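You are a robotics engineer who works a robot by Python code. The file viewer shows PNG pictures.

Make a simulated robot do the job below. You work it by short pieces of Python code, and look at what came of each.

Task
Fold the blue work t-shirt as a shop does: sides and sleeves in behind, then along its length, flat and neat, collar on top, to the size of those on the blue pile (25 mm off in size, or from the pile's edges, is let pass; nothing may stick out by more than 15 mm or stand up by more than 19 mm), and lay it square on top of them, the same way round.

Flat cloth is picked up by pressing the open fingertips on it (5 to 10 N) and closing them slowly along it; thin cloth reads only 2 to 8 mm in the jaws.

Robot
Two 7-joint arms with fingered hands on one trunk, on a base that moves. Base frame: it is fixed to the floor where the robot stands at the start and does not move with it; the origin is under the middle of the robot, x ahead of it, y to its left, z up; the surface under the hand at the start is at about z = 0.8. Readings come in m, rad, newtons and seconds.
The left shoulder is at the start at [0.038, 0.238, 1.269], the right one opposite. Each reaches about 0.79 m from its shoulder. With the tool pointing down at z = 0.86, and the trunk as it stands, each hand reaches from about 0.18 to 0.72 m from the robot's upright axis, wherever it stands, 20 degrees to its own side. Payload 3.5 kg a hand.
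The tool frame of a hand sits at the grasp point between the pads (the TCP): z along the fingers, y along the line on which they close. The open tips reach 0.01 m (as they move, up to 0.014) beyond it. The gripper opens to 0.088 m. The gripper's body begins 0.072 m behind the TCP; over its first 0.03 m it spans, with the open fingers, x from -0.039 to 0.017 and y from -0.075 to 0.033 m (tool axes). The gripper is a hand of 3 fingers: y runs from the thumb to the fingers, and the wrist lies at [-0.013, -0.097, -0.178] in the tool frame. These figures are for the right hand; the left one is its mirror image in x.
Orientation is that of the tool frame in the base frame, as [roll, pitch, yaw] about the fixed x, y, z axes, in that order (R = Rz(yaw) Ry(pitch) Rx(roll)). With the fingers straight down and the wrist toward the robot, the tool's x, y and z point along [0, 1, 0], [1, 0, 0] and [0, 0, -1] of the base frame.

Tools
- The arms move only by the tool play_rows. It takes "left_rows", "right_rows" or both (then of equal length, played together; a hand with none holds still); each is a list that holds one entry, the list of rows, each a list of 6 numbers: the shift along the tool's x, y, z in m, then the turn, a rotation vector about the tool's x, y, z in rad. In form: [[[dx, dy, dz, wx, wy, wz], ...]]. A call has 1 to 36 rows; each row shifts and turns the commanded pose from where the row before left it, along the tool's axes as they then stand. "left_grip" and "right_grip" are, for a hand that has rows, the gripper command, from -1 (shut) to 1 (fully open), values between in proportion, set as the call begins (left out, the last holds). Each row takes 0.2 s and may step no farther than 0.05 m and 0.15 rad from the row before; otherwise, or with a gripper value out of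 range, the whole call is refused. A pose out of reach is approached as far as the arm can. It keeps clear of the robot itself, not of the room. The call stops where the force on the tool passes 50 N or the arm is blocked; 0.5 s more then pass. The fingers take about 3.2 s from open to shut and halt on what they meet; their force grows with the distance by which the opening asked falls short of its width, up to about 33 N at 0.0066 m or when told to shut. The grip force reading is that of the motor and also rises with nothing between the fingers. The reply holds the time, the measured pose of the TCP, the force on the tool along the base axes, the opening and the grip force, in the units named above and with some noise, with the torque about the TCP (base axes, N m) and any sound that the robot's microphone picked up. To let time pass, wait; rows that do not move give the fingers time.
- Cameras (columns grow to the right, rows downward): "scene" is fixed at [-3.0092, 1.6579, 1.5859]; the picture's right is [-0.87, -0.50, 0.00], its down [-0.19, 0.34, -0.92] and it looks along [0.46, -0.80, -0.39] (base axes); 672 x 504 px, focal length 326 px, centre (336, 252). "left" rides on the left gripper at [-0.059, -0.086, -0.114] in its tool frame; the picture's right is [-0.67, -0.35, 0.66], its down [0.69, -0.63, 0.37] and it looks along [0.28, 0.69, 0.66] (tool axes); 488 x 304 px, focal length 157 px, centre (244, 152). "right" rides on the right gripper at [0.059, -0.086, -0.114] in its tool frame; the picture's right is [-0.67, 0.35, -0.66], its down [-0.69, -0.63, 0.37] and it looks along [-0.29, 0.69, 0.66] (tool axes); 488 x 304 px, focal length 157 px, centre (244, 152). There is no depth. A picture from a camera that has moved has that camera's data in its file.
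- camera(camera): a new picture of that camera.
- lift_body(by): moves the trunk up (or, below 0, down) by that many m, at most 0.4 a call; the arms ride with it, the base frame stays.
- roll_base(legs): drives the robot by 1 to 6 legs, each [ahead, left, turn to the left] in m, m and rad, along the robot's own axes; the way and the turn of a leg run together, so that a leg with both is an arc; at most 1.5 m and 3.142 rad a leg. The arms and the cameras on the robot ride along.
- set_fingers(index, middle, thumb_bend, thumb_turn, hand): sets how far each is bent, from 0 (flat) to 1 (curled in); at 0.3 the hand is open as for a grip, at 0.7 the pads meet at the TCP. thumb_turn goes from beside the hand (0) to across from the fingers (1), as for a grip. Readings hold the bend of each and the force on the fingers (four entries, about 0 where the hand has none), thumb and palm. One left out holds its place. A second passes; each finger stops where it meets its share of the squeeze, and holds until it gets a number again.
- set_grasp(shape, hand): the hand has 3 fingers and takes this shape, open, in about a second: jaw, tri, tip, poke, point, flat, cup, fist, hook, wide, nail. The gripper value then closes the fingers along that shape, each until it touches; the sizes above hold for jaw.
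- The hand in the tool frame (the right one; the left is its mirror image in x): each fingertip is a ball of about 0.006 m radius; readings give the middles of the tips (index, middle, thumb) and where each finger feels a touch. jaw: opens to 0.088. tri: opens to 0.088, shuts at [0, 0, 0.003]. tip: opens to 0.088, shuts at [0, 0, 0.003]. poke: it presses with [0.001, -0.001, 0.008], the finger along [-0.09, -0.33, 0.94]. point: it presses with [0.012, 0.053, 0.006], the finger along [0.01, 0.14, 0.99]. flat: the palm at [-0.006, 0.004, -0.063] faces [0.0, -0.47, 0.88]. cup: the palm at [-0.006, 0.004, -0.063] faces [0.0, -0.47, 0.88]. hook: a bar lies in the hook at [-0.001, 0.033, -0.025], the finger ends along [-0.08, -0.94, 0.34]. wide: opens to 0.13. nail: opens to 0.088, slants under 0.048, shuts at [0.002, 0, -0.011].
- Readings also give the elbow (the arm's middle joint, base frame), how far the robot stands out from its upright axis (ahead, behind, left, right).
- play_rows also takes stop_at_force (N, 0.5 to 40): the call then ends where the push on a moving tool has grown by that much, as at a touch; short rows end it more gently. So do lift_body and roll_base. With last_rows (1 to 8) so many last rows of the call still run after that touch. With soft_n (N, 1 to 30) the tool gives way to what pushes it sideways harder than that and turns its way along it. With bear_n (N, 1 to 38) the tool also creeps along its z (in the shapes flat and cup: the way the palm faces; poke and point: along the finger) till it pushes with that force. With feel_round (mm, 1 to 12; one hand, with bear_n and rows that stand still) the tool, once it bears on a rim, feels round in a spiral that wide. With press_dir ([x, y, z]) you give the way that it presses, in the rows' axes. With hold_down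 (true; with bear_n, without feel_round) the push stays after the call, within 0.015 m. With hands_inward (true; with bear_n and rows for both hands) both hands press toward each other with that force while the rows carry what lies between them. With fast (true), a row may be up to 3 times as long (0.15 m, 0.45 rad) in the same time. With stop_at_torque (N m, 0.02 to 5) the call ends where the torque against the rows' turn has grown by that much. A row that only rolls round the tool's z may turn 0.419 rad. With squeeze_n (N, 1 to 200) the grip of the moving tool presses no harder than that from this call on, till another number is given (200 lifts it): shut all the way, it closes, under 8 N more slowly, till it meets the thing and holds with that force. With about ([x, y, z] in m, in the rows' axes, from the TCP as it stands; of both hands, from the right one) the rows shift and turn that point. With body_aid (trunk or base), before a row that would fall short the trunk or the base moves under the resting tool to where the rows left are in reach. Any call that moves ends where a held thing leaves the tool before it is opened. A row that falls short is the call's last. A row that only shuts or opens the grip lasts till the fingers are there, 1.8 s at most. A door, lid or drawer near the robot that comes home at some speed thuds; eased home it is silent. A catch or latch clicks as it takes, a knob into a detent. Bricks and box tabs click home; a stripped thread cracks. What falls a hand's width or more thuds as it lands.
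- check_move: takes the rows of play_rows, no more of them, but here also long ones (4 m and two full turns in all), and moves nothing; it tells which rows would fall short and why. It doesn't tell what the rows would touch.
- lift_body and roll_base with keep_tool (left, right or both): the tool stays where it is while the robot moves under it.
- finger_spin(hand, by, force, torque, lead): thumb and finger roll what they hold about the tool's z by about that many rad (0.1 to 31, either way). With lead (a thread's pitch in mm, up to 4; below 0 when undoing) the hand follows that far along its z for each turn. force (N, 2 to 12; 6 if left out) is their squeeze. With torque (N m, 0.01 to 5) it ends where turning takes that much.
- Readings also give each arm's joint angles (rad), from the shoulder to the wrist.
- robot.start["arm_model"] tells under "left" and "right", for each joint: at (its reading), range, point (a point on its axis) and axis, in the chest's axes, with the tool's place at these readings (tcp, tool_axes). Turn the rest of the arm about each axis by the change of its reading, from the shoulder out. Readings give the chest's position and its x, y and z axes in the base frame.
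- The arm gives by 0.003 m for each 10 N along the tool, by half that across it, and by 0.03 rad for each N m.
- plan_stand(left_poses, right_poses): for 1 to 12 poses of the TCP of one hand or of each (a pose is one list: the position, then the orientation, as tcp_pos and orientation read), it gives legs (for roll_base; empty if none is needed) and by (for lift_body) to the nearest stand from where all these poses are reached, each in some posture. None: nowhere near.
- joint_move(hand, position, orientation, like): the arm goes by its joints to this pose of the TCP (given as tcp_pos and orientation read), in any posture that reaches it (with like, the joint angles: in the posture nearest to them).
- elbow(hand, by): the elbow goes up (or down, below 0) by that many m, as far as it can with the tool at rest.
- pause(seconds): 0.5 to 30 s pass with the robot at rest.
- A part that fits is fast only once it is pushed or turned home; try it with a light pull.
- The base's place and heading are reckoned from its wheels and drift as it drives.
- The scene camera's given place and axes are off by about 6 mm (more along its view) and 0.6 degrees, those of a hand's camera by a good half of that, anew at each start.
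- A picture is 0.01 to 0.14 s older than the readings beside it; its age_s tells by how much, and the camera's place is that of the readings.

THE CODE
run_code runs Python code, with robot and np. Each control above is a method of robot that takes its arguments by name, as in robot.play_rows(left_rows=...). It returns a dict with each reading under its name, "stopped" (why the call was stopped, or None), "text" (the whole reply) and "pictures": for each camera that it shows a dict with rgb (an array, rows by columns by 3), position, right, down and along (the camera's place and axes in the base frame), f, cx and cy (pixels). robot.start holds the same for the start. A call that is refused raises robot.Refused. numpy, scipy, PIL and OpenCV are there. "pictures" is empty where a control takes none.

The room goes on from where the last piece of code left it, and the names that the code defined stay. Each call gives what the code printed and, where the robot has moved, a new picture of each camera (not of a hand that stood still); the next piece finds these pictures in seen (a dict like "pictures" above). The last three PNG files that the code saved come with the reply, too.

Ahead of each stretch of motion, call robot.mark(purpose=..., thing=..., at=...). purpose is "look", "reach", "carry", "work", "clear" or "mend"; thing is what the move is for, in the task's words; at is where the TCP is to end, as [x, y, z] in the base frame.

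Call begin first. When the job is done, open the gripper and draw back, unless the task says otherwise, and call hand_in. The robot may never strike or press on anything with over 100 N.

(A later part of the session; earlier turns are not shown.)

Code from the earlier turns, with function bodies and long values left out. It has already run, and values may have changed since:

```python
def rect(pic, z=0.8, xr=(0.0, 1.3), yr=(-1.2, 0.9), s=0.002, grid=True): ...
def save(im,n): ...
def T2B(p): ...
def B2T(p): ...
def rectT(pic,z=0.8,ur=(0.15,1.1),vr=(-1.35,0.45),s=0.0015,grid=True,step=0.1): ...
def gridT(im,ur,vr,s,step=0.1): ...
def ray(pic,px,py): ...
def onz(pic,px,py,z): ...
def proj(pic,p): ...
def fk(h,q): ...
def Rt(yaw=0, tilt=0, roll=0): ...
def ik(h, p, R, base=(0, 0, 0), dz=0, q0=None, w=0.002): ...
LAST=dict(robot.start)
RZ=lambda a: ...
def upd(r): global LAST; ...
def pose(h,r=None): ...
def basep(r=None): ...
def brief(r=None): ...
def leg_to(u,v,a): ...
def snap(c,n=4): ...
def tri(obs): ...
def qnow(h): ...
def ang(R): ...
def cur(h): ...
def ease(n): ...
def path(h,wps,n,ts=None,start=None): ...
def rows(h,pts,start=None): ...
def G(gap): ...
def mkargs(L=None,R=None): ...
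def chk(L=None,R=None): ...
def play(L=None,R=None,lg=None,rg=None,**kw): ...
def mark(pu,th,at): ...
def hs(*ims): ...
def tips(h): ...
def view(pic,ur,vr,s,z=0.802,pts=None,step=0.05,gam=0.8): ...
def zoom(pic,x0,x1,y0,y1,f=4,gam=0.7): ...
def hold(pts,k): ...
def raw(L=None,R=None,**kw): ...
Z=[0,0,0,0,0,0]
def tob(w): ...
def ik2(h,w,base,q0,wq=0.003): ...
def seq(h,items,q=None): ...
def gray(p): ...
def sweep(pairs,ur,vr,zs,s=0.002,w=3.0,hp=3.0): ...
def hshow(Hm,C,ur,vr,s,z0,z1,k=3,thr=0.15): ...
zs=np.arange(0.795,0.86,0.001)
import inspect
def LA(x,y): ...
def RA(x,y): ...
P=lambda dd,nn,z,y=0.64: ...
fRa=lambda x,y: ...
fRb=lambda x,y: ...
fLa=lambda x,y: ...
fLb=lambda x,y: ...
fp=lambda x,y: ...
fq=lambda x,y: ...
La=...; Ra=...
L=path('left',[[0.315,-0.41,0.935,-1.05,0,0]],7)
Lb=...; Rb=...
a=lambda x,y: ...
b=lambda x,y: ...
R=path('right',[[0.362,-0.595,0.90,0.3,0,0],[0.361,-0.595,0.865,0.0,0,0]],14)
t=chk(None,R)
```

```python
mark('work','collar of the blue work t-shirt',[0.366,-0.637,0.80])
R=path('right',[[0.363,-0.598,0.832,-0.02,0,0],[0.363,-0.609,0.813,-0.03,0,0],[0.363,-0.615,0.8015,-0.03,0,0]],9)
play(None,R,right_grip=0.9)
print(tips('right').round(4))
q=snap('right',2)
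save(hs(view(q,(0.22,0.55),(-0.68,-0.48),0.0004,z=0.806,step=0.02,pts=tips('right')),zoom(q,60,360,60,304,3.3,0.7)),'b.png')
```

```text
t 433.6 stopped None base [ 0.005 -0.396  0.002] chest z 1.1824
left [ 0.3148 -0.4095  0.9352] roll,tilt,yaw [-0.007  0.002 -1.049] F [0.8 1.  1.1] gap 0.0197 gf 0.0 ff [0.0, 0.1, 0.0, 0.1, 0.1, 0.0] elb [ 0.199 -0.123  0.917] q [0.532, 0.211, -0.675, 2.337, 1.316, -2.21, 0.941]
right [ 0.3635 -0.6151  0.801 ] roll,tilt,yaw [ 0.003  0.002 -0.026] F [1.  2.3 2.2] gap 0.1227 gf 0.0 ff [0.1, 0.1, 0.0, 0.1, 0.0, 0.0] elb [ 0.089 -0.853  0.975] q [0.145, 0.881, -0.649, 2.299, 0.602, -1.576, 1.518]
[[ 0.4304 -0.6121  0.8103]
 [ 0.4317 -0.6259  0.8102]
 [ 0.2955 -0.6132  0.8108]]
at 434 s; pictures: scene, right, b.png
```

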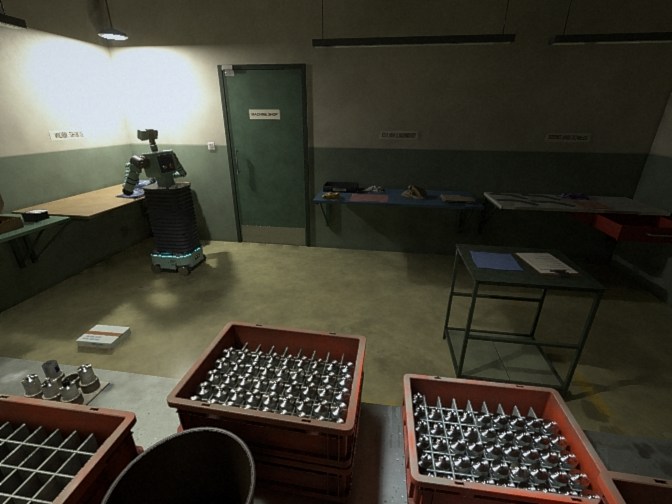

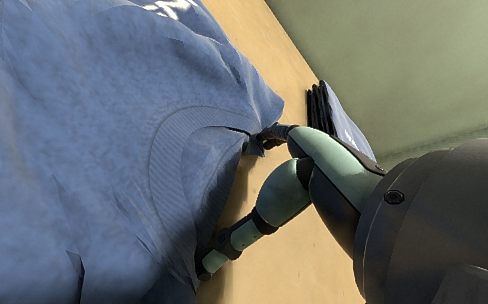

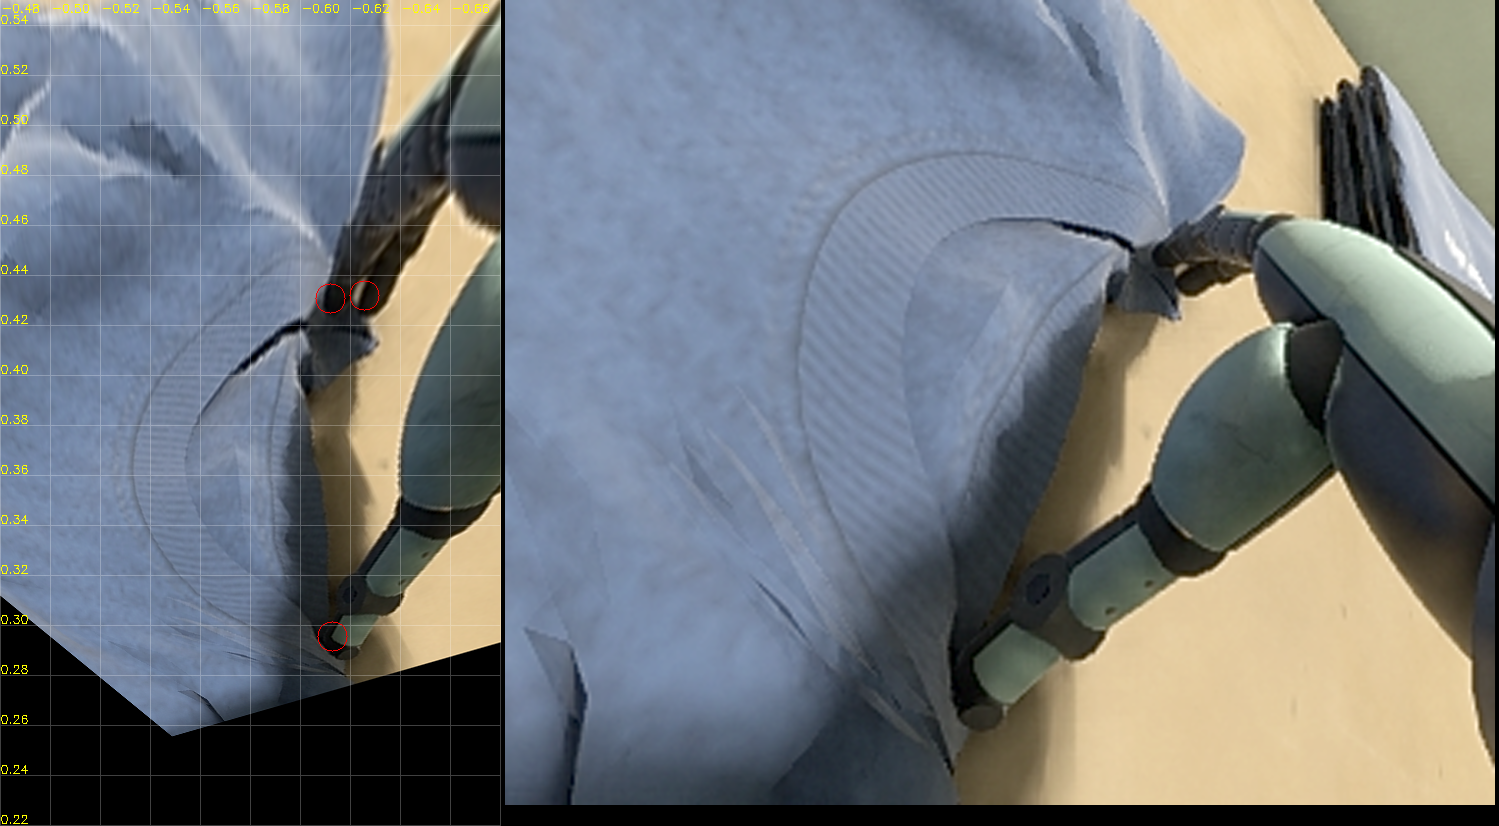

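```python
raw(None,[[0,0,.001,0,0,0]]*2+[Z]*2+[[-0.003,0.0005,0,0,0,0]]*7+[Z],bear_n=4.5)
print(tips('right').round(4))
q=snap('right',2); p=snap('left',3)
save(hs(view(q,(0.22,0.55),(-0.68,-0.48),0.0004,z=0.806,step=0.02,pts=tips('right')),zoom(q,60,360,60,304,3.3,0.7),zoom(p,200,370,60,230,4,0.7)),'b.png')
```

```text
t 436.7 stopped None base [ 0.005 -0.396  0.002] chest z 1.1824
left [ 0.3147 -0.4092  0.9352] roll,tilt,yaw [-0.007  0.004 -1.049] F [0.7 1.1 1. ] gap 0.0197 gf 0.1 ff [0.1, 0.0, 0.0, 0.0, 0.0, 0.0] elb [ 0.199 -0.123  0.917] q [0.532, 0.211, -0.675, 2.335, 1.316, -2.21, 0.941]
right [ 0.3663 -0.6362  0.7978] roll,tilt,yaw [ 0.003  0.004 -0.026] F [-0.3  2.1  5.4] gap 0.1238 gf 0.1 ff [0.0, 0.1, 0.1, 0.1, 0.0, 0.0] elb [ 0.083 -0.867  0.99 ] q [0.119, 0.948, -0.618, 2.279, 0.602, -1.475, 1.48]
[[ 0.4335 -0.6331  0.8082]
 [ 0.4344 -0.647   0.8071]
 [ 0.2973 -0.634   0.8078]]
at 437 s; pictures: scene, right
```

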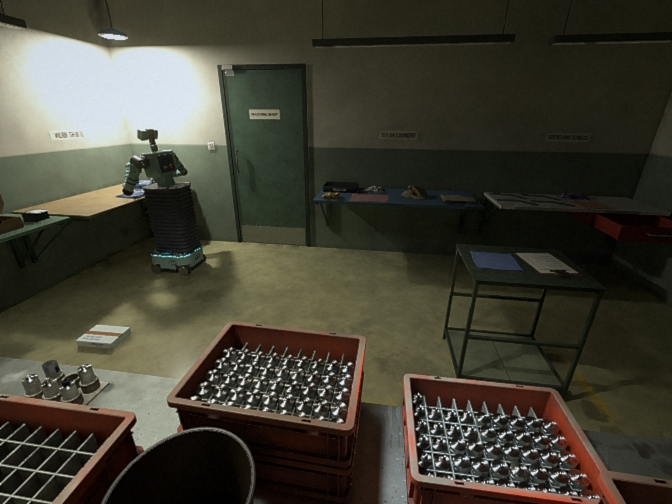

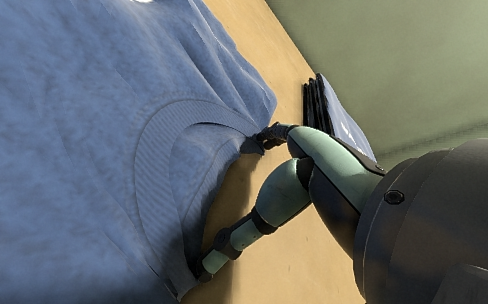

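```python
save(hs(zoom(Lb,200,370,60,260,4.5,0.7),zoom(p,200,370,60,260,4.5,0.7)),'c.png')
save(hs(view(q,(0.22,0.55),(-0.68,-0.48),0.0004,z=0.806,step=0.02,pts=tips('right')),view(p,(0.22,0.55),(-0.68,-0.28),0.0005,z=0.82)),'b.png')
```

```text
at 437 s; pictures: c.png, b.png
```

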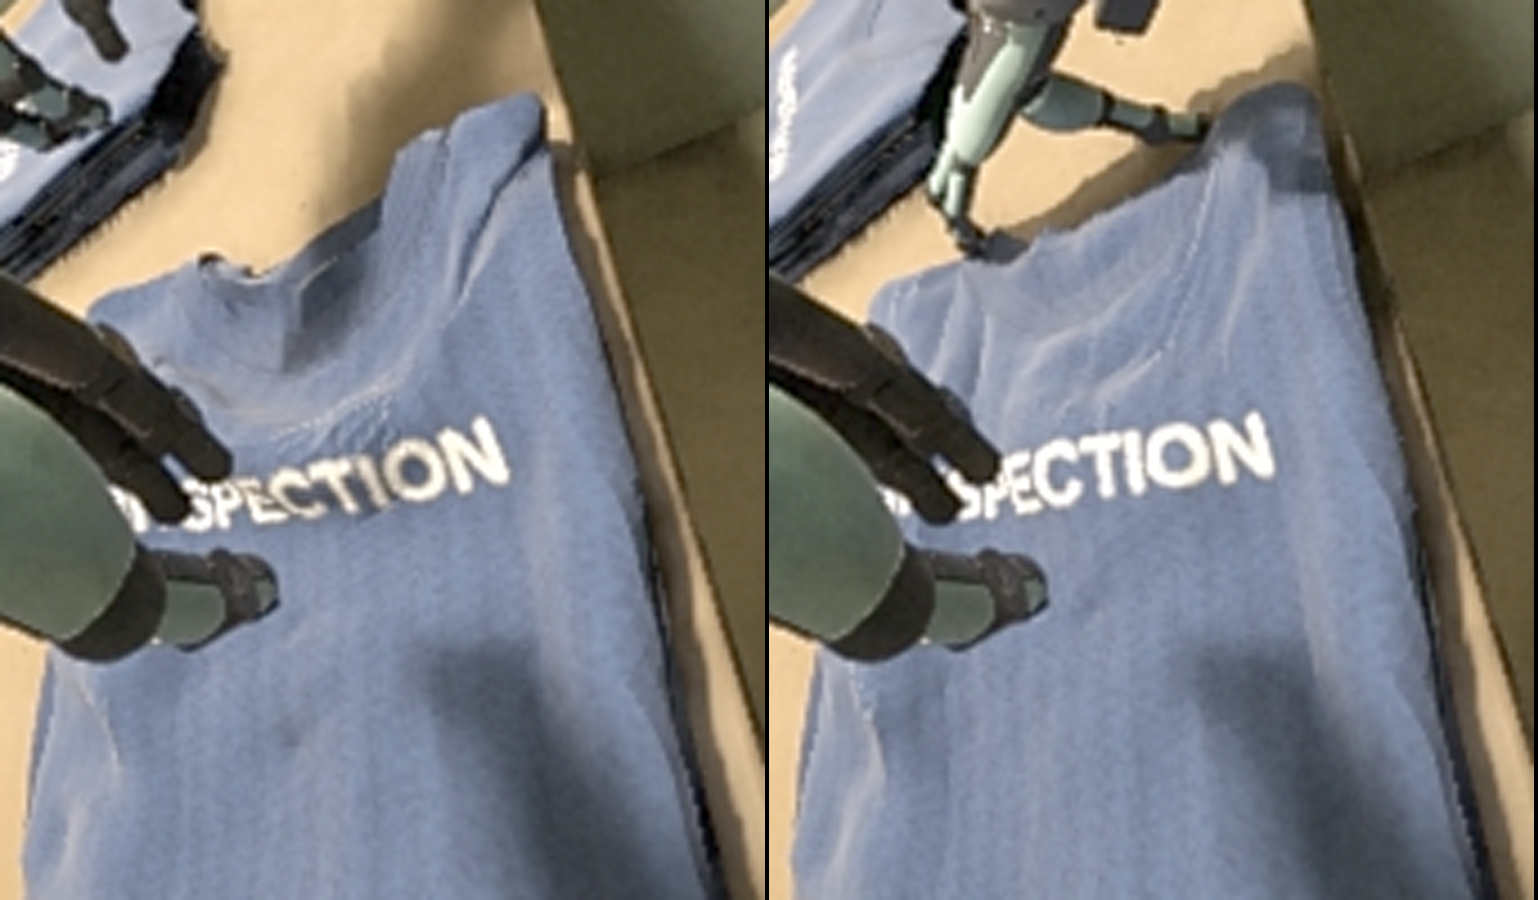

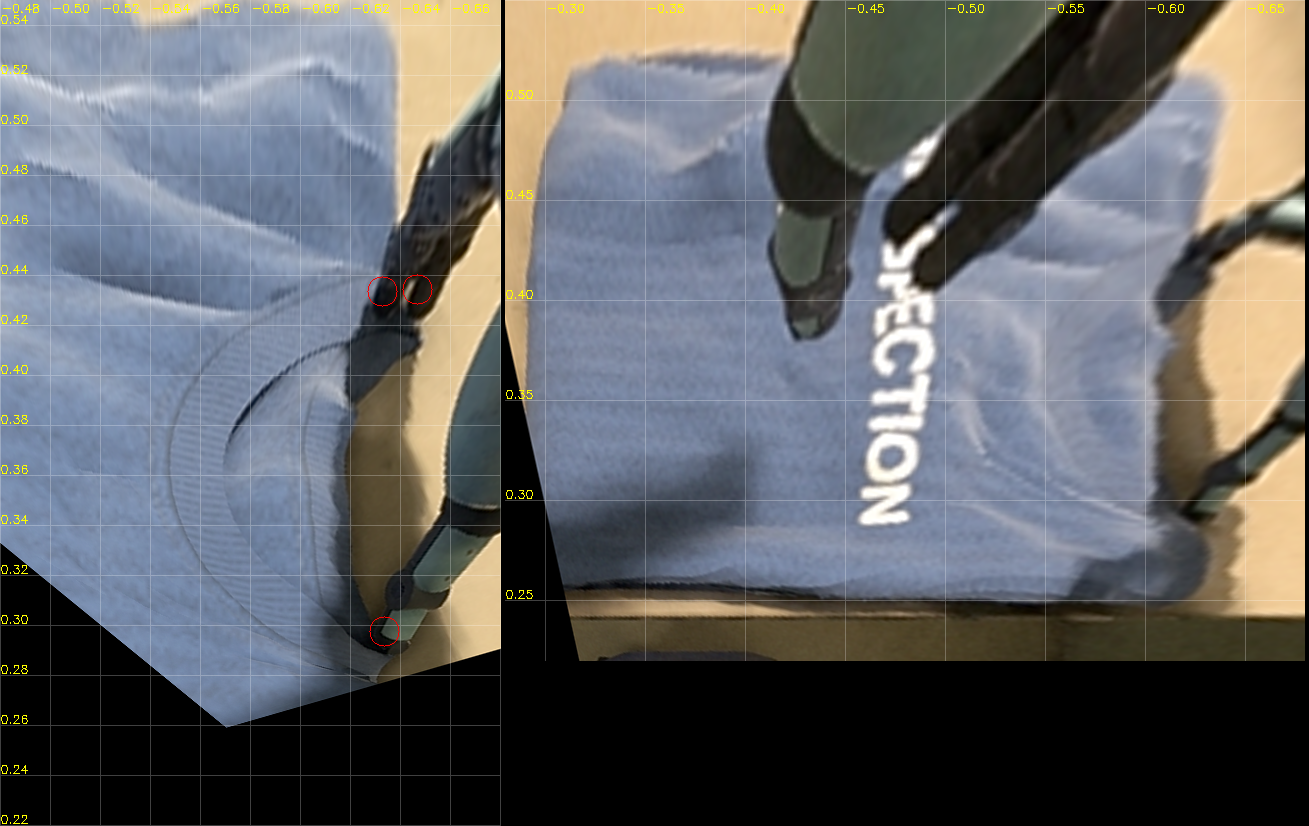

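```python
raw(None,[[-0.003,0.001,0,0,0,0]]*2+[Z],bear_n=4.5)
mark('clear','blue work t-shirt',[0.44,-0.63,0.96])
R=path('right',[[0.369,-0.648,0.84,0.0,0,0],[0.40,-0.65,0.92,0.6,0,0],[0.44,-0.63,0.96,1.3,0,0]],14)
t=chk(None,R)
if 'short' not in t:
    play(None,R)
    Ra=snap('right',4); La=snap('left',4)
    save(hs(zoom(La,190,380,60,304,3.6,0.7),zoom(Ra,20,290,20,250,3.8,0.7)),'c.png')
    save(hs(view(La,(0.2,0.58),(-0.68,-0.24),0.0006,z=0.82),view(Ra,(0.2,0.58),(-0.68,-0.24),0.0006,z=0.82)),'b.png')
```

```text
t 438.1 stopped None base [ 0.005 -0.396  0.002] chest z 1.1824
left [ 0.3147 -0.4091  0.9352] roll,tilt,yaw [-0.007  0.004 -1.049] F [0.7 1.1 1. ] gap 0.0197 gf 0.0 ff [0.0, 0.0, 0.0, 0.0, 0.0, 0.0] elb [ 0.199 -0.123  0.917] q [0.532, 0.211, -0.675, 2.335, 1.316, -2.21, 0.941]
right [ 0.368  -0.6418  0.7977] roll,tilt,yaw [ 0.003  0.006 -0.024] F [-0.6  2.   5.6] gap 0.125 gf 0.0 ff [0.0, 0.1, 0.1, 0.0, 0.0, 0.1] elb [ 0.082 -0.87   0.994] q [0.113, 0.963, -0.609, 2.272, 0.606, -1.45, 1.47]
right_rows max step 0.018 0.162
every row is in reach
right fingertips at the last pose, as now bent (base frame): [[0.625, -0.368, 0.969], [0.639, -0.366, 0.968], [0.642, -0.502, 0.969]]
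Traceback (most recent call last):
  File "code107", line 6, in <module>
    play(None,R)
    ~~~~^^^^^^^^
  File "code8", line 38, in play
    r=upd(robot.play_rows(**a,**kw)); brief(); return r
          ~~~~~~~~~~~~~~~^^^^^^^^^^
Refused: row 7 steps farther than a row can; nothing moved
at 438 s; pictures: scene, right
```

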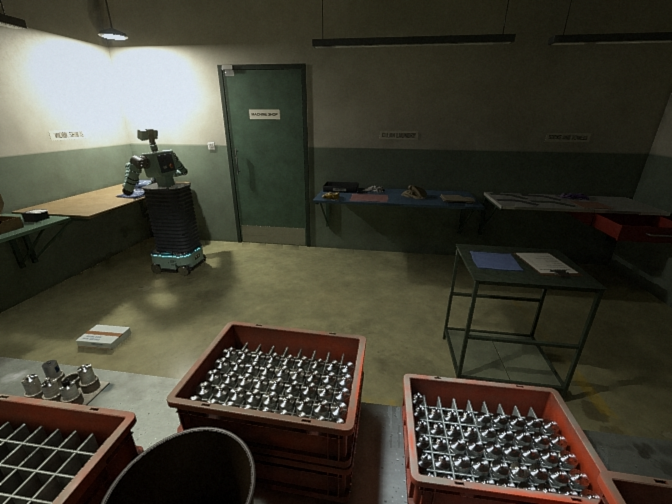

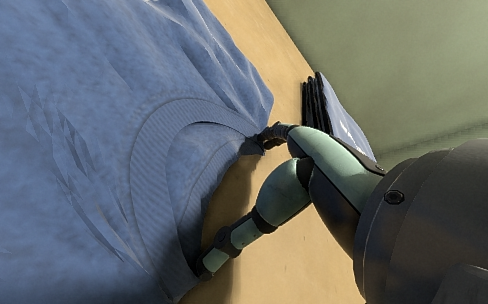

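```python
R=path('right',[[0.369,-0.648,0.84,0.0,0,0],[0.40,-0.65,0.92,0.6,0,0],[0.44,-0.63,0.96,1.3,0,0]],17)
t=chk(None,R)
if 'short' not in t:
    play(None,R,right_grip=0.0)
    Ra=snap('right',4); La=snap('left',4)
    save(hs(zoom(La,190,380,60,304,3.6,0.7),zoom(Ra,20,290,20,250,3.8,0.7)),'c.png')
    save(hs(view(La,(0.2,0.58),(-0.68,-0.24),0.0006,z=0.82),view(Ra,(0.2,0.58),(-0.68,-0.24),0.0006,z=0.82)),'b.png')
```

```text
right_rows max step 0.015 0.135
every row is in reach
right fingertips at the last pose, as now bent (base frame): [[0.625, -0.368, 0.969], [0.639, -0.366, 0.968], [0.642, -0.502, 0.969]]
t 442.1 stopped None base [ 0.005 -0.396  0.002] chest z 1.1824
left [ 0.3151 -0.4095  0.9351] roll,tilt,yaw [-0.007  0.002 -1.049] F [0.7 1.  1. ] gap 0.0197 gf 0.1 ff [0.0, 0.0, 0.0, 0.1, 0.0, 0.0] elb [ 0.199 -0.123  0.917] q [0.532, 0.211, -0.677, 2.339, 1.316, -2.211, 0.942]
right [ 0.4411 -0.6313  0.9593] roll,tilt,yaw [0.005 0.    1.295] F [ 0.2 -0.2  1.6] gap 0.0641 gf 0.0 ff [0.1, 0.1, 0.0, 0.0, 0.0, 0.1] elb [ 0.193 -0.894  1.111] q [0.682, 1.236, -0.527, 1.937, 2.108, -1.361, -0.243]
at 442 s; pictures: scene, right, c.png, b.png
```

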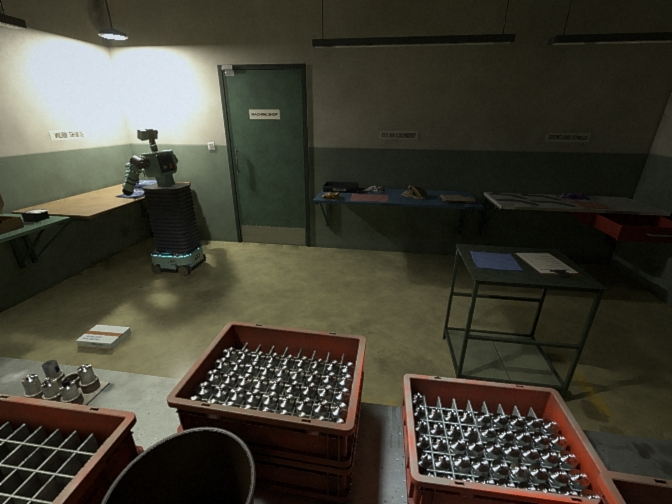

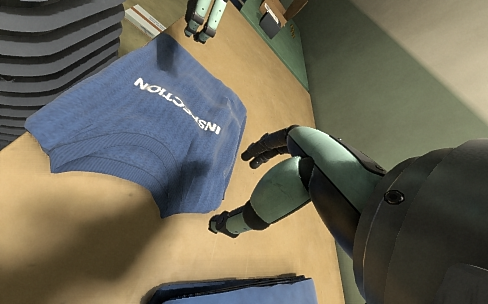

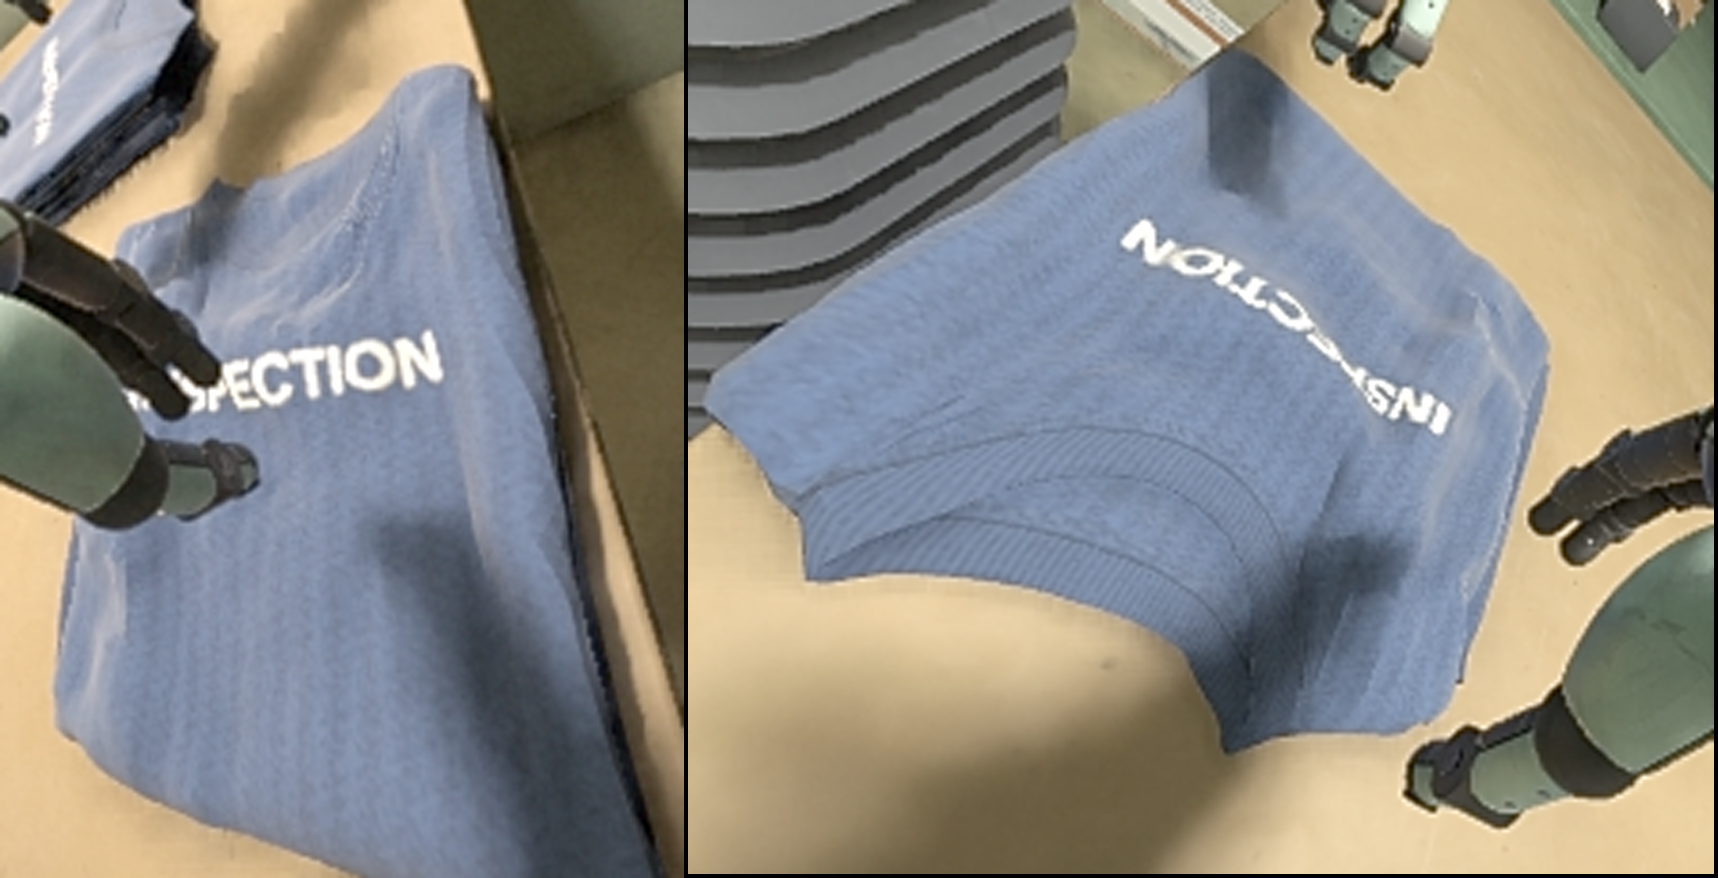

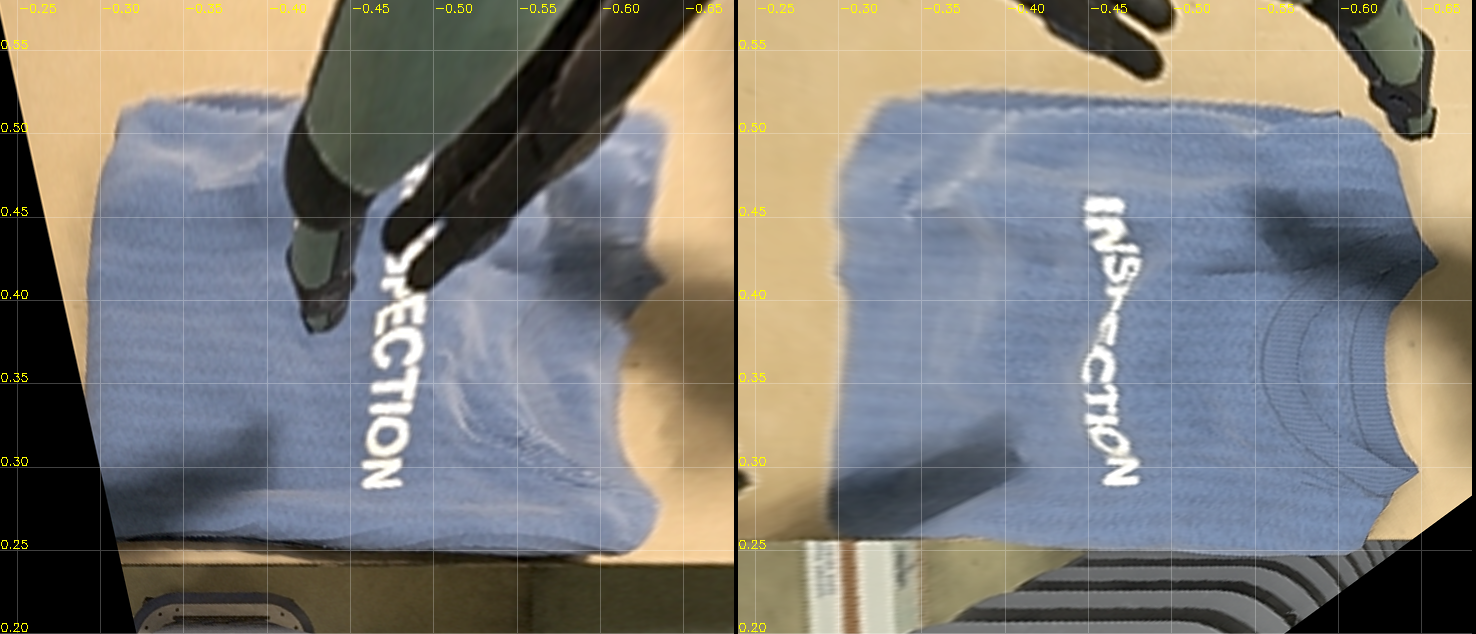

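```python
def R2(a): return np.array([[np.cos(a),-np.sin(a)],[np.sin(a),np.cos(a)]])
c0=np.array([0.385,-0.472]); c1=np.array([0.535,-0.535]); th=np.radians(-79.3)
Pole=np.linalg.solve(np.eye(2)-R2(th),c1-R2(th)@c0); print(Pole)
def rig(p,s): return [*(Pole+R2(th*s)@(np.array(p[:2])-Pole)),p[2],p[3]+th*s,0,0]
PL=[0.405,-0.355,0.82,0.1]; PR=[0.475,-0.535,0.82,1.52]
for s in (0,.5,1): print(np.round(rig(PL,s),3),np.round(rig(PR,s),3))
for c in [(0.258,-0.29),(0.524,-0.30),(0.512,-0.615),(0.25,-0.61),(0.425,-0.655),(0.297,-0.648)]: print(c,np.round(rig([*c,0,0],1)[:2],3))
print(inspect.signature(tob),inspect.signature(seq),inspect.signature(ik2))
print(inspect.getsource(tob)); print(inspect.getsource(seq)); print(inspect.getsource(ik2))
```

```text
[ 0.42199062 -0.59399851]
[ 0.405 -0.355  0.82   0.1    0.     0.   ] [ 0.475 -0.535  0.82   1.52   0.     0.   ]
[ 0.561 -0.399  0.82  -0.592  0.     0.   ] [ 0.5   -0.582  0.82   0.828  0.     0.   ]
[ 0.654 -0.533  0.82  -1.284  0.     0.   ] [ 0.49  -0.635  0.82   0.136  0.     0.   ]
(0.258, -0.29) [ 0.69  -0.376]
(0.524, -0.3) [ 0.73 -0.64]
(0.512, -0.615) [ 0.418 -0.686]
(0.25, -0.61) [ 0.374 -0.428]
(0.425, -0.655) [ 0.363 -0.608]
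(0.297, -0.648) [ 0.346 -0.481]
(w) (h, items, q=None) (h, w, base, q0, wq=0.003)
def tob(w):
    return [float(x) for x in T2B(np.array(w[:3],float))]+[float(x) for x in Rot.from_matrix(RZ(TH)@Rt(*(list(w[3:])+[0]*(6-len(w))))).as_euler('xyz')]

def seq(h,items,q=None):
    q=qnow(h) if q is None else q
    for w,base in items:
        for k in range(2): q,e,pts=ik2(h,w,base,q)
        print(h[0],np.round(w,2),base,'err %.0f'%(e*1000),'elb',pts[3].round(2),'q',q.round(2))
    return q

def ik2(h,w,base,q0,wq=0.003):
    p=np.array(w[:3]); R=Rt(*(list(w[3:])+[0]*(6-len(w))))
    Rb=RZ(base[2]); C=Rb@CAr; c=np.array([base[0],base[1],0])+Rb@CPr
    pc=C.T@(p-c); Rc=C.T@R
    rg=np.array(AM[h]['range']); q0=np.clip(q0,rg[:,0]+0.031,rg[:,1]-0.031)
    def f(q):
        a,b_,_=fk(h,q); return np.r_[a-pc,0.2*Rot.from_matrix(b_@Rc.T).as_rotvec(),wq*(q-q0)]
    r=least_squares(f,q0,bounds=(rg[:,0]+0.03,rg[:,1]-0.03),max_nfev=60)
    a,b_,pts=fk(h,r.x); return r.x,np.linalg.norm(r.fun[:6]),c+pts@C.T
at 442 s; pictures: none, as the robot has not moved
```

```python
b=(0.004,-0.54,0.0)
seq('left',[(rig(PL,s),b) for s in (0,.33,.66,1)],q=np.array([0.668,1.141,-0.552,2.398,1.616,-1.559,0.829])); seq('right',[(rig(PR,s),b) for s in (0,.33,.66,1)])
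mark('reach','folded blue work t-shirt',[0.405,-0.355,0.83])
upd(robot.set_grasp(shape='jaw',hand='right'))
L=path('left',[[0.37,-0.35,0.93,-0.55,0,0]],7); R=path('right',[[0.49,-0.56,0.94,1.45,0,0]],7)
t=chk(L,R)
if 'short' not in t:
    play(L,R,lg=0.085,rg=0.085)
    Lb=snap('left',4); Rb=snap('right',4)
    ur,vr=(0.23,0.55),(-0.67,-0.27)
    Hm,C=sweep([(Ra,Rb)],ur,vr,zs); Hm2,C2=sweep([(La,Lb)],ur,vr,zs)
    save(hs(hshow(Hm,C,ur,vr,0.002,0.8,0.86,k=4),hshow(Hm2,C2,ur,vr,0.002,0.8,0.86,k=4)),'h.png')
    save(hs(zoom(Lb,180,440,0,260,3.4,0.7),zoom(Rb,0,280,20,280,3.4,0.7)),'c.png')
```

```text
l [ 0.4  -0.36  0.82  0.1   0.    0.  ] (0.004, -0.54, 0.0) err 0 elb [ 0.14 -0.12  0.95] q [ 0.33  0.72 -0.68  2.2   0.71 -1.81  1.63]
l [ 0.51 -0.37  0.82 -0.36  0.    0.  ] (0.004, -0.54, 0.0) err 0 elb [ 0.22 -0.13  0.99] q [ 0.6   0.73 -0.68  1.79  0.93 -1.3   0.89]
l [ 0.6  -0.43  0.82 -0.81  0.    0.  ] (0.004, -0.54, 0.0) err 0 elb [ 0.29 -0.22  1.01] q [ 0.89  0.48 -0.65  1.19  1.31 -1.15  0.03]
l [ 0.65 -0.53  0.82 -1.28  0.    0.  ] (0.004, -0.54, 0.0) err 21 elb [ 0.35 -0.37  1.09] q [ 1.33  0.07 -0.64  0.19  1.74 -1.1  -0.95]
r [ 0.48 -0.54  0.82  1.52  0.    0.  ] (0.004, -0.54, 0.0) err 0 elb [ 0.3  -0.85  1.  ] q [ 0.91  0.45 -0.89  1.43  1.63 -1.27 -0.32]
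r [ 0.5  -0.56  0.82  1.06  0.    0.  ] (0.004, -0.54, 0.0) err 0 elb [ 0.27 -0.87  0.99] q [ 0.8   0.49 -0.81  1.57  1.26 -1.22  0.19]
r [ 0.5  -0.6   0.82  0.61  0.    0.  ] (0.004, -0.54, 0.0) err 0 elb [ 0.24 -0.88  0.96] q [ 0.65  0.47 -0.7   1.72  0.92 -1.38  0.71]
r [ 0.49 -0.64  0.82  0.14  0.    0.  ] (0.004, -0.54, 0.0) err 0 elb [ 0.2  -0.86  0.92] q [ 0.5   0.36 -0.58  1.84  0.66 -1.69  1.18]
left_rows max step 0.016 0.097
right_rows max step 0.017 0.031
every row is in reach
left fingertips at the last pose, as now bent (base frame): [[0.484, -0.204, 0.928], [0.486, -0.19, 0.928], [0.454, -0.193, 0.929]]
right fingertips at the last pose, as now bent (base frame): [[0.64, -0.304, 0.938], [0.653, -0.3, 0.937], [0.669, -0.4, 0.939]]
t 445.7 stopped None base [ 0.005 -0.396  0.002] chest z 1.1825
left [ 0.37   -0.3498  0.9301] roll,tilt,yaw [ 0.004  0.002 -0.55 ] F [-2.   0.2 -0.8] gap 0.0806 gf 0.0 ff [0.0, 0.1, 0.1, 0.0, 0.0, 0.0] elb [ 0.184 -0.109  0.912] q [0.471, 0.243, -0.567, 2.344, 1.124, -2.313, 1.225]
right [ 0.4902 -0.5602  0.9399] roll,tilt,yaw [-0.002  0.004  1.454] F [-0.4 -0.1  1.9] gap 0.0789 gf 0.1 ff [0.1, 0.1, 0.0, 0.0, 0.0, 0.0] elb [ 0.264 -0.833  1.082] q [0.899, 0.955, -0.682, 1.698, 2.066, -1.47, -0.309]
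at 450 s; pictures: scene, right, left, h.png, c.png
```

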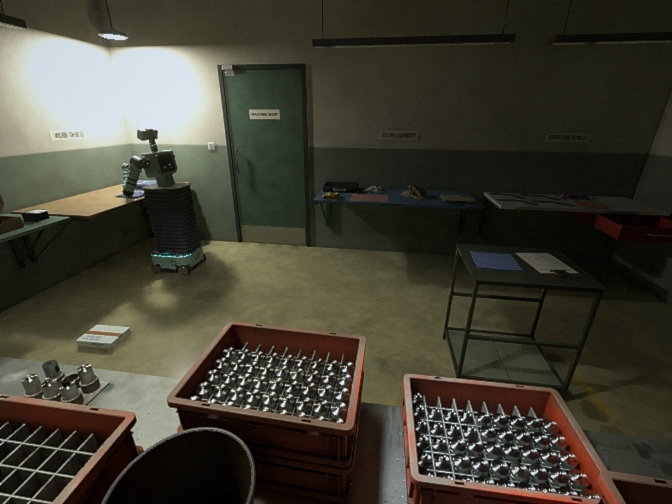

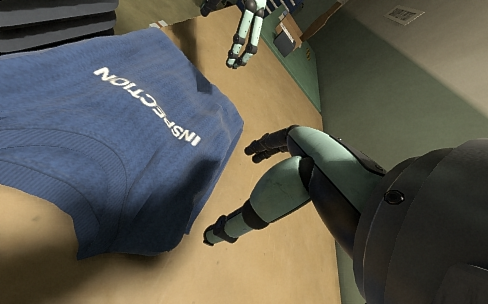

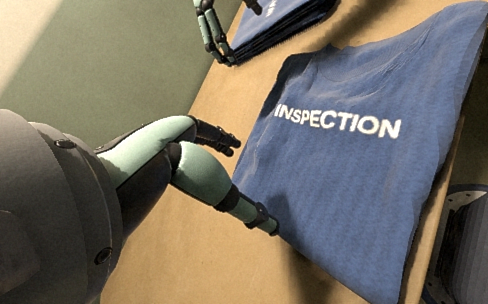

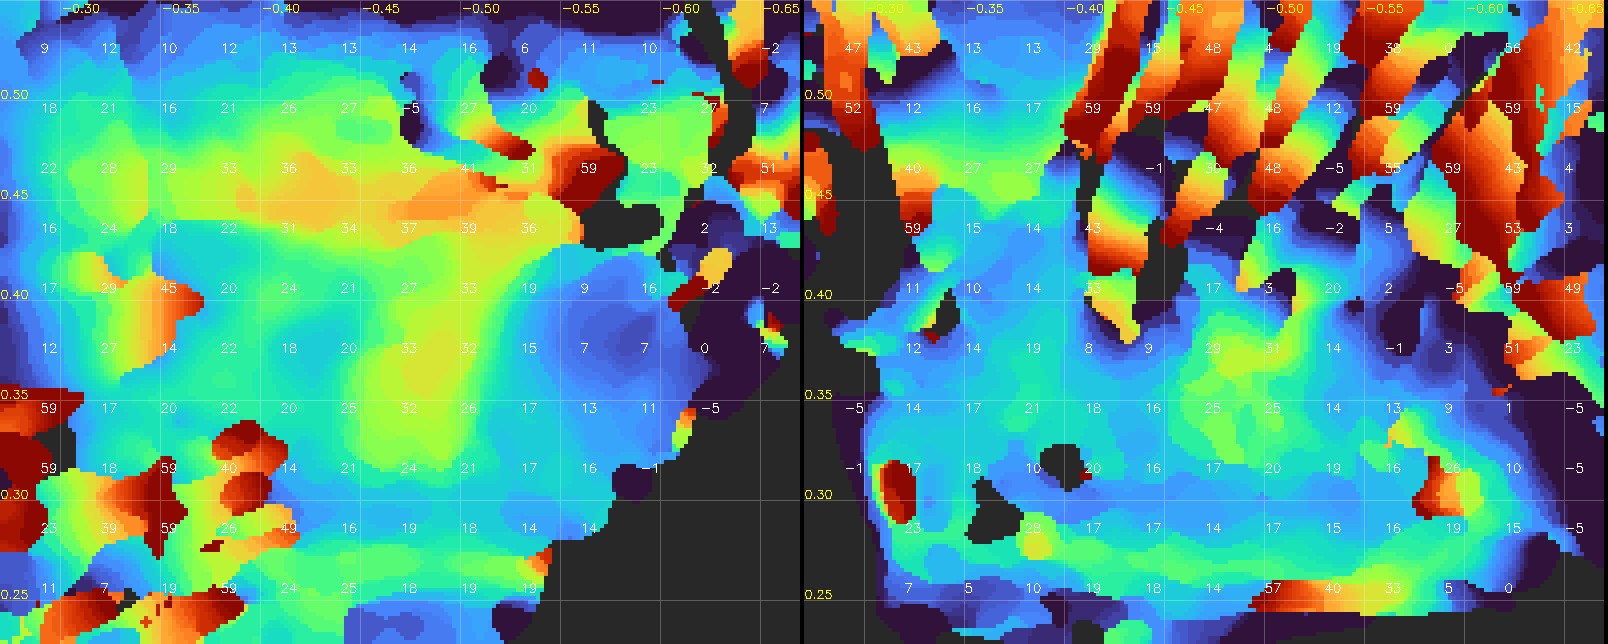

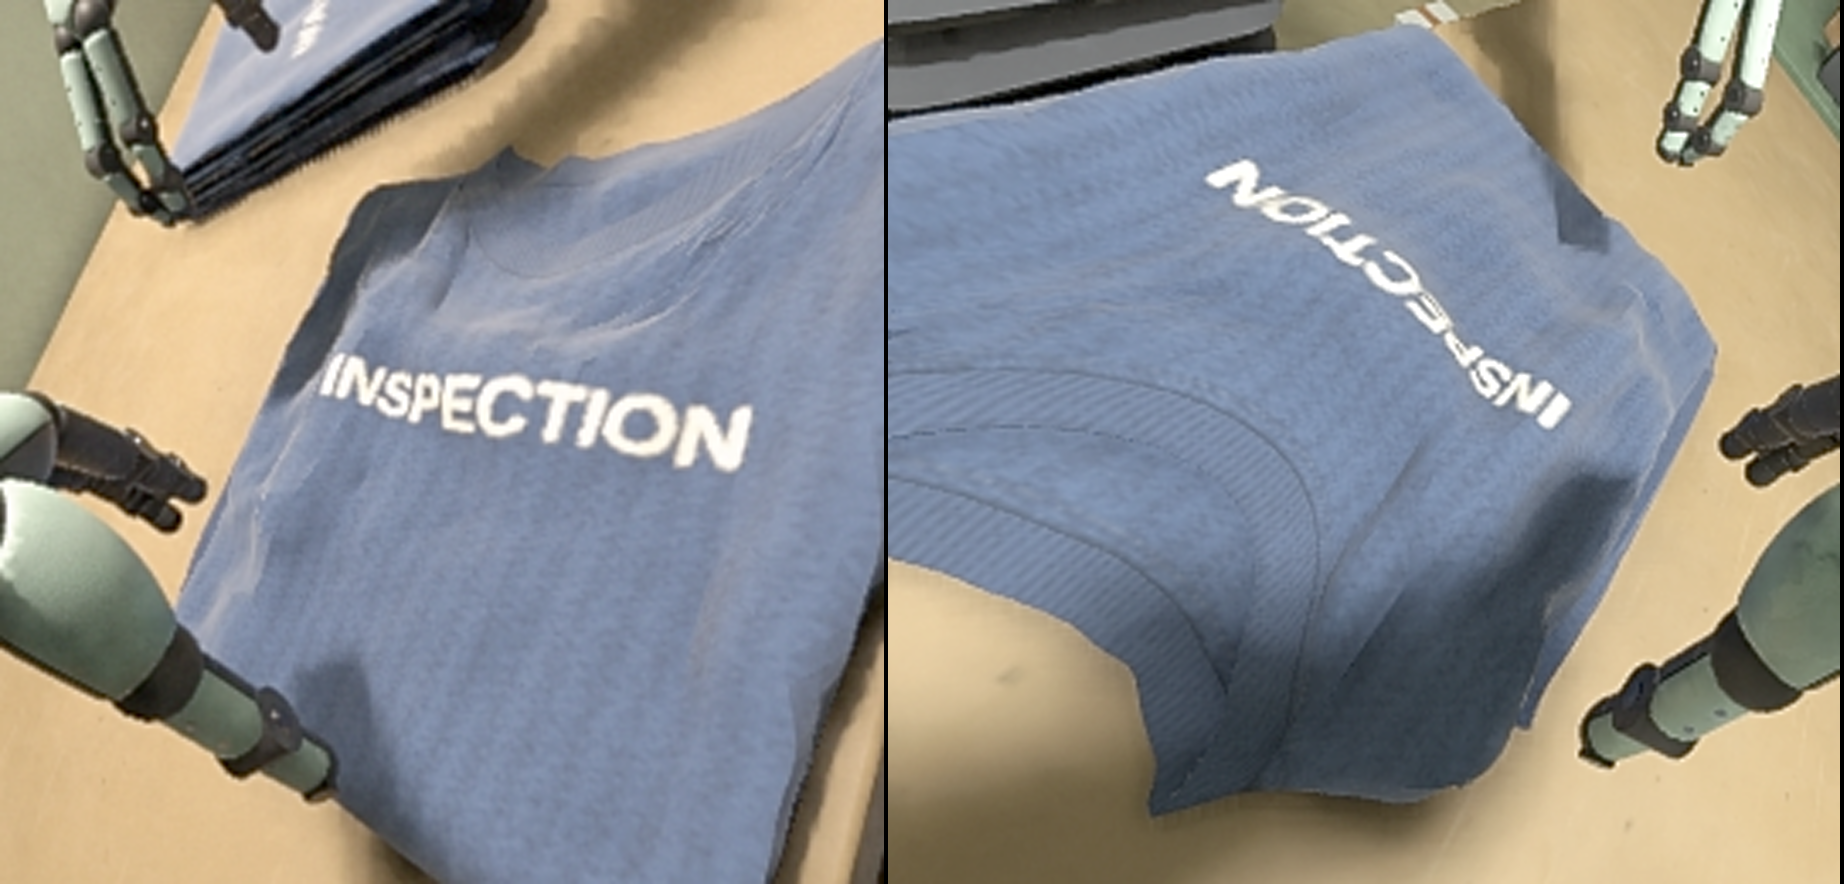

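```python
PL=[0.402,-0.378,0.82,0.25]; PR=[0.456,-0.52,0.82,1.52]
b=(0.004,-0.58,0.0)
seq('left',[(rig(PL,s),b) for s in (0,.5,1)]); seq('right',[(rig(PR,s),b) for s in (0,.5,1)])
L=path('left',[[PL[0],PL[1],0.875,PL[3],0,0]],9); R=path('right',[[PR[0],PR[1],0.875,PR[3],0,0]],9)
t=chk(L,R)
if 'short' not in t:
    play(L,R,lg=0.085,rg=0.085)
    r=upd(robot.roll_base(legs=[leg_to(0.006,-0.575,0.0)],keep_tool='both')); brief()
    ss=ease(24)
    L=np.array([rig(PL,0)]+[rig(PL,s) for s in ss]); R=np.array([rig(PR,0)]+[rig(PR,s) for s in ss])
    t=chk(L,R)
```

```text
l [ 0.4  -0.38  0.82  0.25  0.    0.  ] (0.004, -0.58, 0.0) err 0 elb [ 0.09 -0.22  0.91] q [ 0.16  0.47 -0.46  2.2   0.59 -1.93  1.5 ]
l [ 0.54 -0.41  0.82 -0.44  0.    0.  ] (0.004, -0.58, 0.0) err 0 elb [ 0.22 -0.22  0.95] q [ 0.57  0.52 -0.43  1.63  0.97 -1.38  0.54]
l [ 0.63 -0.53  0.82 -1.13  0.    0.  ] (0.004, -0.58, 0.0) err 0 elb [ 0.33 -0.36  1.04] q [ 1.1   0.15 -0.3   0.61  1.33 -1.29 -0.59]
r [ 0.46 -0.52  0.82  1.52  0.    0.  ] (0.004, -0.58, 0.0) err 0 elb [ 0.3  -0.85  1.  ] q [ 0.95  0.34 -0.95  1.41  1.53 -1.24 -0.21]
r [ 0.5  -0.56  0.82  0.83  0.    0.  ] (0.004, -0.58, 0.0) err 0 elb [ 0.27 -0.87  0.97] q [ 0.78  0.32 -0.79  1.56  0.98 -1.33  0.55]
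r [ 0.5  -0.61  0.82  0.14  0.    0.  ] (0.004, -0.58, 0.0) err 0 elb [ 0.22 -0.84  0.92] q [ 0.58  0.18 -0.61  1.69  0.56 -1.71  1.2 ]
left_rows max step 0.011 0.121
right_rows max step 0.013 0.01
every row is in reach
left fingertips at the last pose, as now bent (base frame): [[0.552, -0.188, 0.872], [0.544, -0.177, 0.872], [0.47, -0.24, 0.873]]
right fingertips at the last pose, as now bent (base frame): [[0.591, -0.282, 0.873], [0.604, -0.276, 0.872], [0.626, -0.372, 0.874]]
t 455.1 stopped None base [ 0.005 -0.396  0.002] chest z 1.1823
left [ 0.4018 -0.3783  0.8751] roll,tilt,yaw [ 0.002 -0.004  0.251] F [-1.4  0.6 -2. ] gap 0.0806 gf 0.0 ff [0.1, 0.0, 0.0, 0.0, 0.0, 0.0] elb [ 0.171 -0.184  0.903] q [0.463, 0.0, -0.742, 2.004, 0.621, -2.499, 1.932]
right [ 0.4566 -0.5209  0.8748] roll,tilt,yaw [ 0.    -0.004  1.515] F [ 1.4 -0.9  2.1] gap 0.0789 gf 0.1 ff [0.1, 0.0, 0.1, 0.0, 0.0, 0.1] elb [ 0.254 -0.815  1.041] q [0.799, 0.848, -0.75, 1.751, 1.885, -1.379, -0.333]
t 459.3 stopped None base [ 0.006 -0.567 -0.003] chest z 1.1822
left [ 0.4023 -0.3756  0.8751] roll,tilt,yaw [-0.    -0.002  0.243] F [-1.7 -1.2 -1.9] gap 0.0806 gf 0.1 ff [0.0, 0.0, 0.0, 0.0, 0.0, 0.1] elb [ 0.132 -0.204  0.915] q [0.271, 0.487, -0.44, 2.328, 0.852, -2.267, 1.698]
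right [ 0.4559 -0.5181  0.8747] roll,tilt,yaw [ 0.003 -0.007  1.515] F [ 0.4 -1.   3.2] gap 0.0789 gf 0.1 ff [0.0, 0.0, 0.0, 0.0, 0.0, 0.0] elb [ 0.314 -0.86   1.026] q [1.019, 0.412, -0.922, 1.546, 1.616, -1.349, -0.058]
left_rows max step 0.055 0.079
right_rows max step 0.055 0.079
every row is in reach
left fingertips at the last pose, as now bent (base frame): [[0.81, -0.315, 0.817], [0.82, -0.305, 0.817], [0.744, -0.244, 0.818]]
right fingertips at the last pose, as now bent (base frame): [[0.726, -0.37, 0.818], [0.733, -0.382, 0.817], [0.643, -0.421, 0.819]]
at 460 s; pictures: scene, right, left
```

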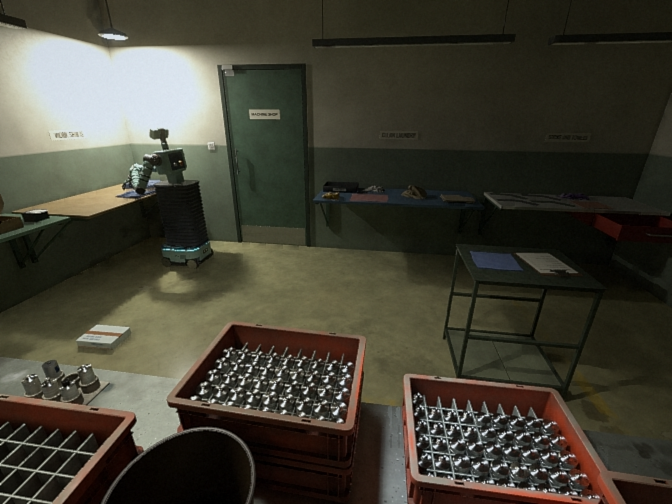

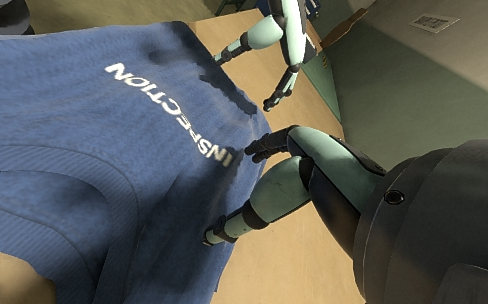

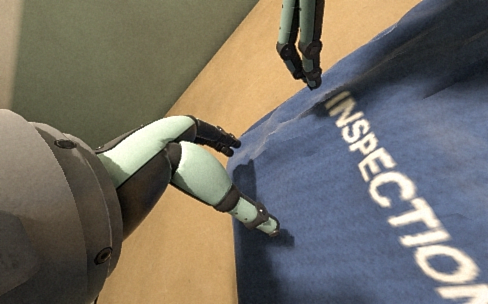

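```python
mark('carry','folded blue work t-shirt',rig(PL,1)[:3])
L=path('left',[[PL[0],PL[1],0.8215,PL[3],0,0]],6); R=path('right',[[PR[0],PR[1],0.822,PR[3],0,0]],6)
play(L,R)
raw([[0,0,.001,0,0,0]]*1+[Z]*3,[[0,0,.001,0,0,0]]*1+[Z]*3,bear_n=4.5)
PL[2]=cur('left')[2]; PR[2]=cur('right')[2]
ss=0.45*ease(12)
play(np.array([rig(PL,s) for s in ss]),np.array([rig(PR,s) for s in ss]),bear_n=4.5)
p=snap('left',2); q=snap('right',2)
save(hs(view(p,(0.22,0.75),(-0.75,-0.22),0.0007,z=0.818),view(q,(0.22,0.75),(-0.75,-0.22),0.0007,z=0.818)),'b.png')
```

```text
t 463.3 stopped None base [ 0.006 -0.567 -0.003] chest z 1.1822
left [ 0.4015 -0.3779  0.8219] roll,tilt,yaw [ 0.002 -0.002  0.251] F [-0.4  0.  -1.7] gap 0.0806 gf 0.0 ff [0.0, 0.0, 0.1, 0.1, 0.0, 0.0] elb [ 0.116 -0.188  0.919] q [0.227, 0.546, -0.557, 2.217, 0.648, -1.997, 1.662]
right [ 0.4561 -0.5206  0.8221] roll,tilt,yaw [ 0.002 -0.006  1.517] F [0.8 0.4 4. ] gap 0.078 gf 0.1 ff [0.0, 0.0, 0.0, 0.1, 0.0, 0.0] elb [ 0.299 -0.854  1.002] q [0.937, 0.372, -0.939, 1.449, 1.548, -1.26, -0.195]
t 465.0 stopped None base [ 0.006 -0.567 -0.003] chest z 1.1823
left [ 0.4017 -0.3785  0.8157] roll,tilt,yaw [0.002 0.002 0.252] F [-1.4  0.5  3.6] gap 0.08 gf 0.0 ff [0.0, 0.0, 0.0, 0.0, 0.0, 0.0] elb [ 0.115 -0.188  0.919] q [0.223, 0.552, -0.571, 2.201, 0.621, -1.963, 1.658]
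right [ 0.4562 -0.5208  0.8214] roll,tilt,yaw [ 0.002 -0.004  1.515] F [ 0.1 -0.4  4.4] gap 0.0786 gf 0.0 ff [0.1, 0.0, 0.1, 0.0, 0.0, 0.0] elb [ 0.298 -0.853  1.002] q [0.937, 0.37, -0.939, 1.445, 1.546, -1.258, -0.199]
t 468.3 stopped None base [ 0.006 -0.567 -0.003] chest z 1.1822
left [ 0.5318 -0.4071  0.8168] roll,tilt,yaw [-0.     0.009 -0.375] F [-1.4  2.9  4.1] gap 0.0795 gf 0.1 ff [0.0, 0.0, 0.1, 0.0, 0.1, 0.1] elb [ 0.225 -0.173  0.982] q [0.621, 0.681, -0.654, 1.717, 0.93, -1.279, 0.82]
right [ 0.4931 -0.5534  0.8197] roll,tilt,yaw [0.003 0.005 0.902] F [0.7 1.8 3.9] gap 0.0774 gf 0.0 ff [0.0, 0.1, 0.0, 0.1, 0.0, 0.0] elb [ 0.278 -0.875  0.984] q [0.838, 0.415, -0.883, 1.578, 1.07, -1.225, 0.496]
at 471 s; pictures: scene, right, left, b.png
```

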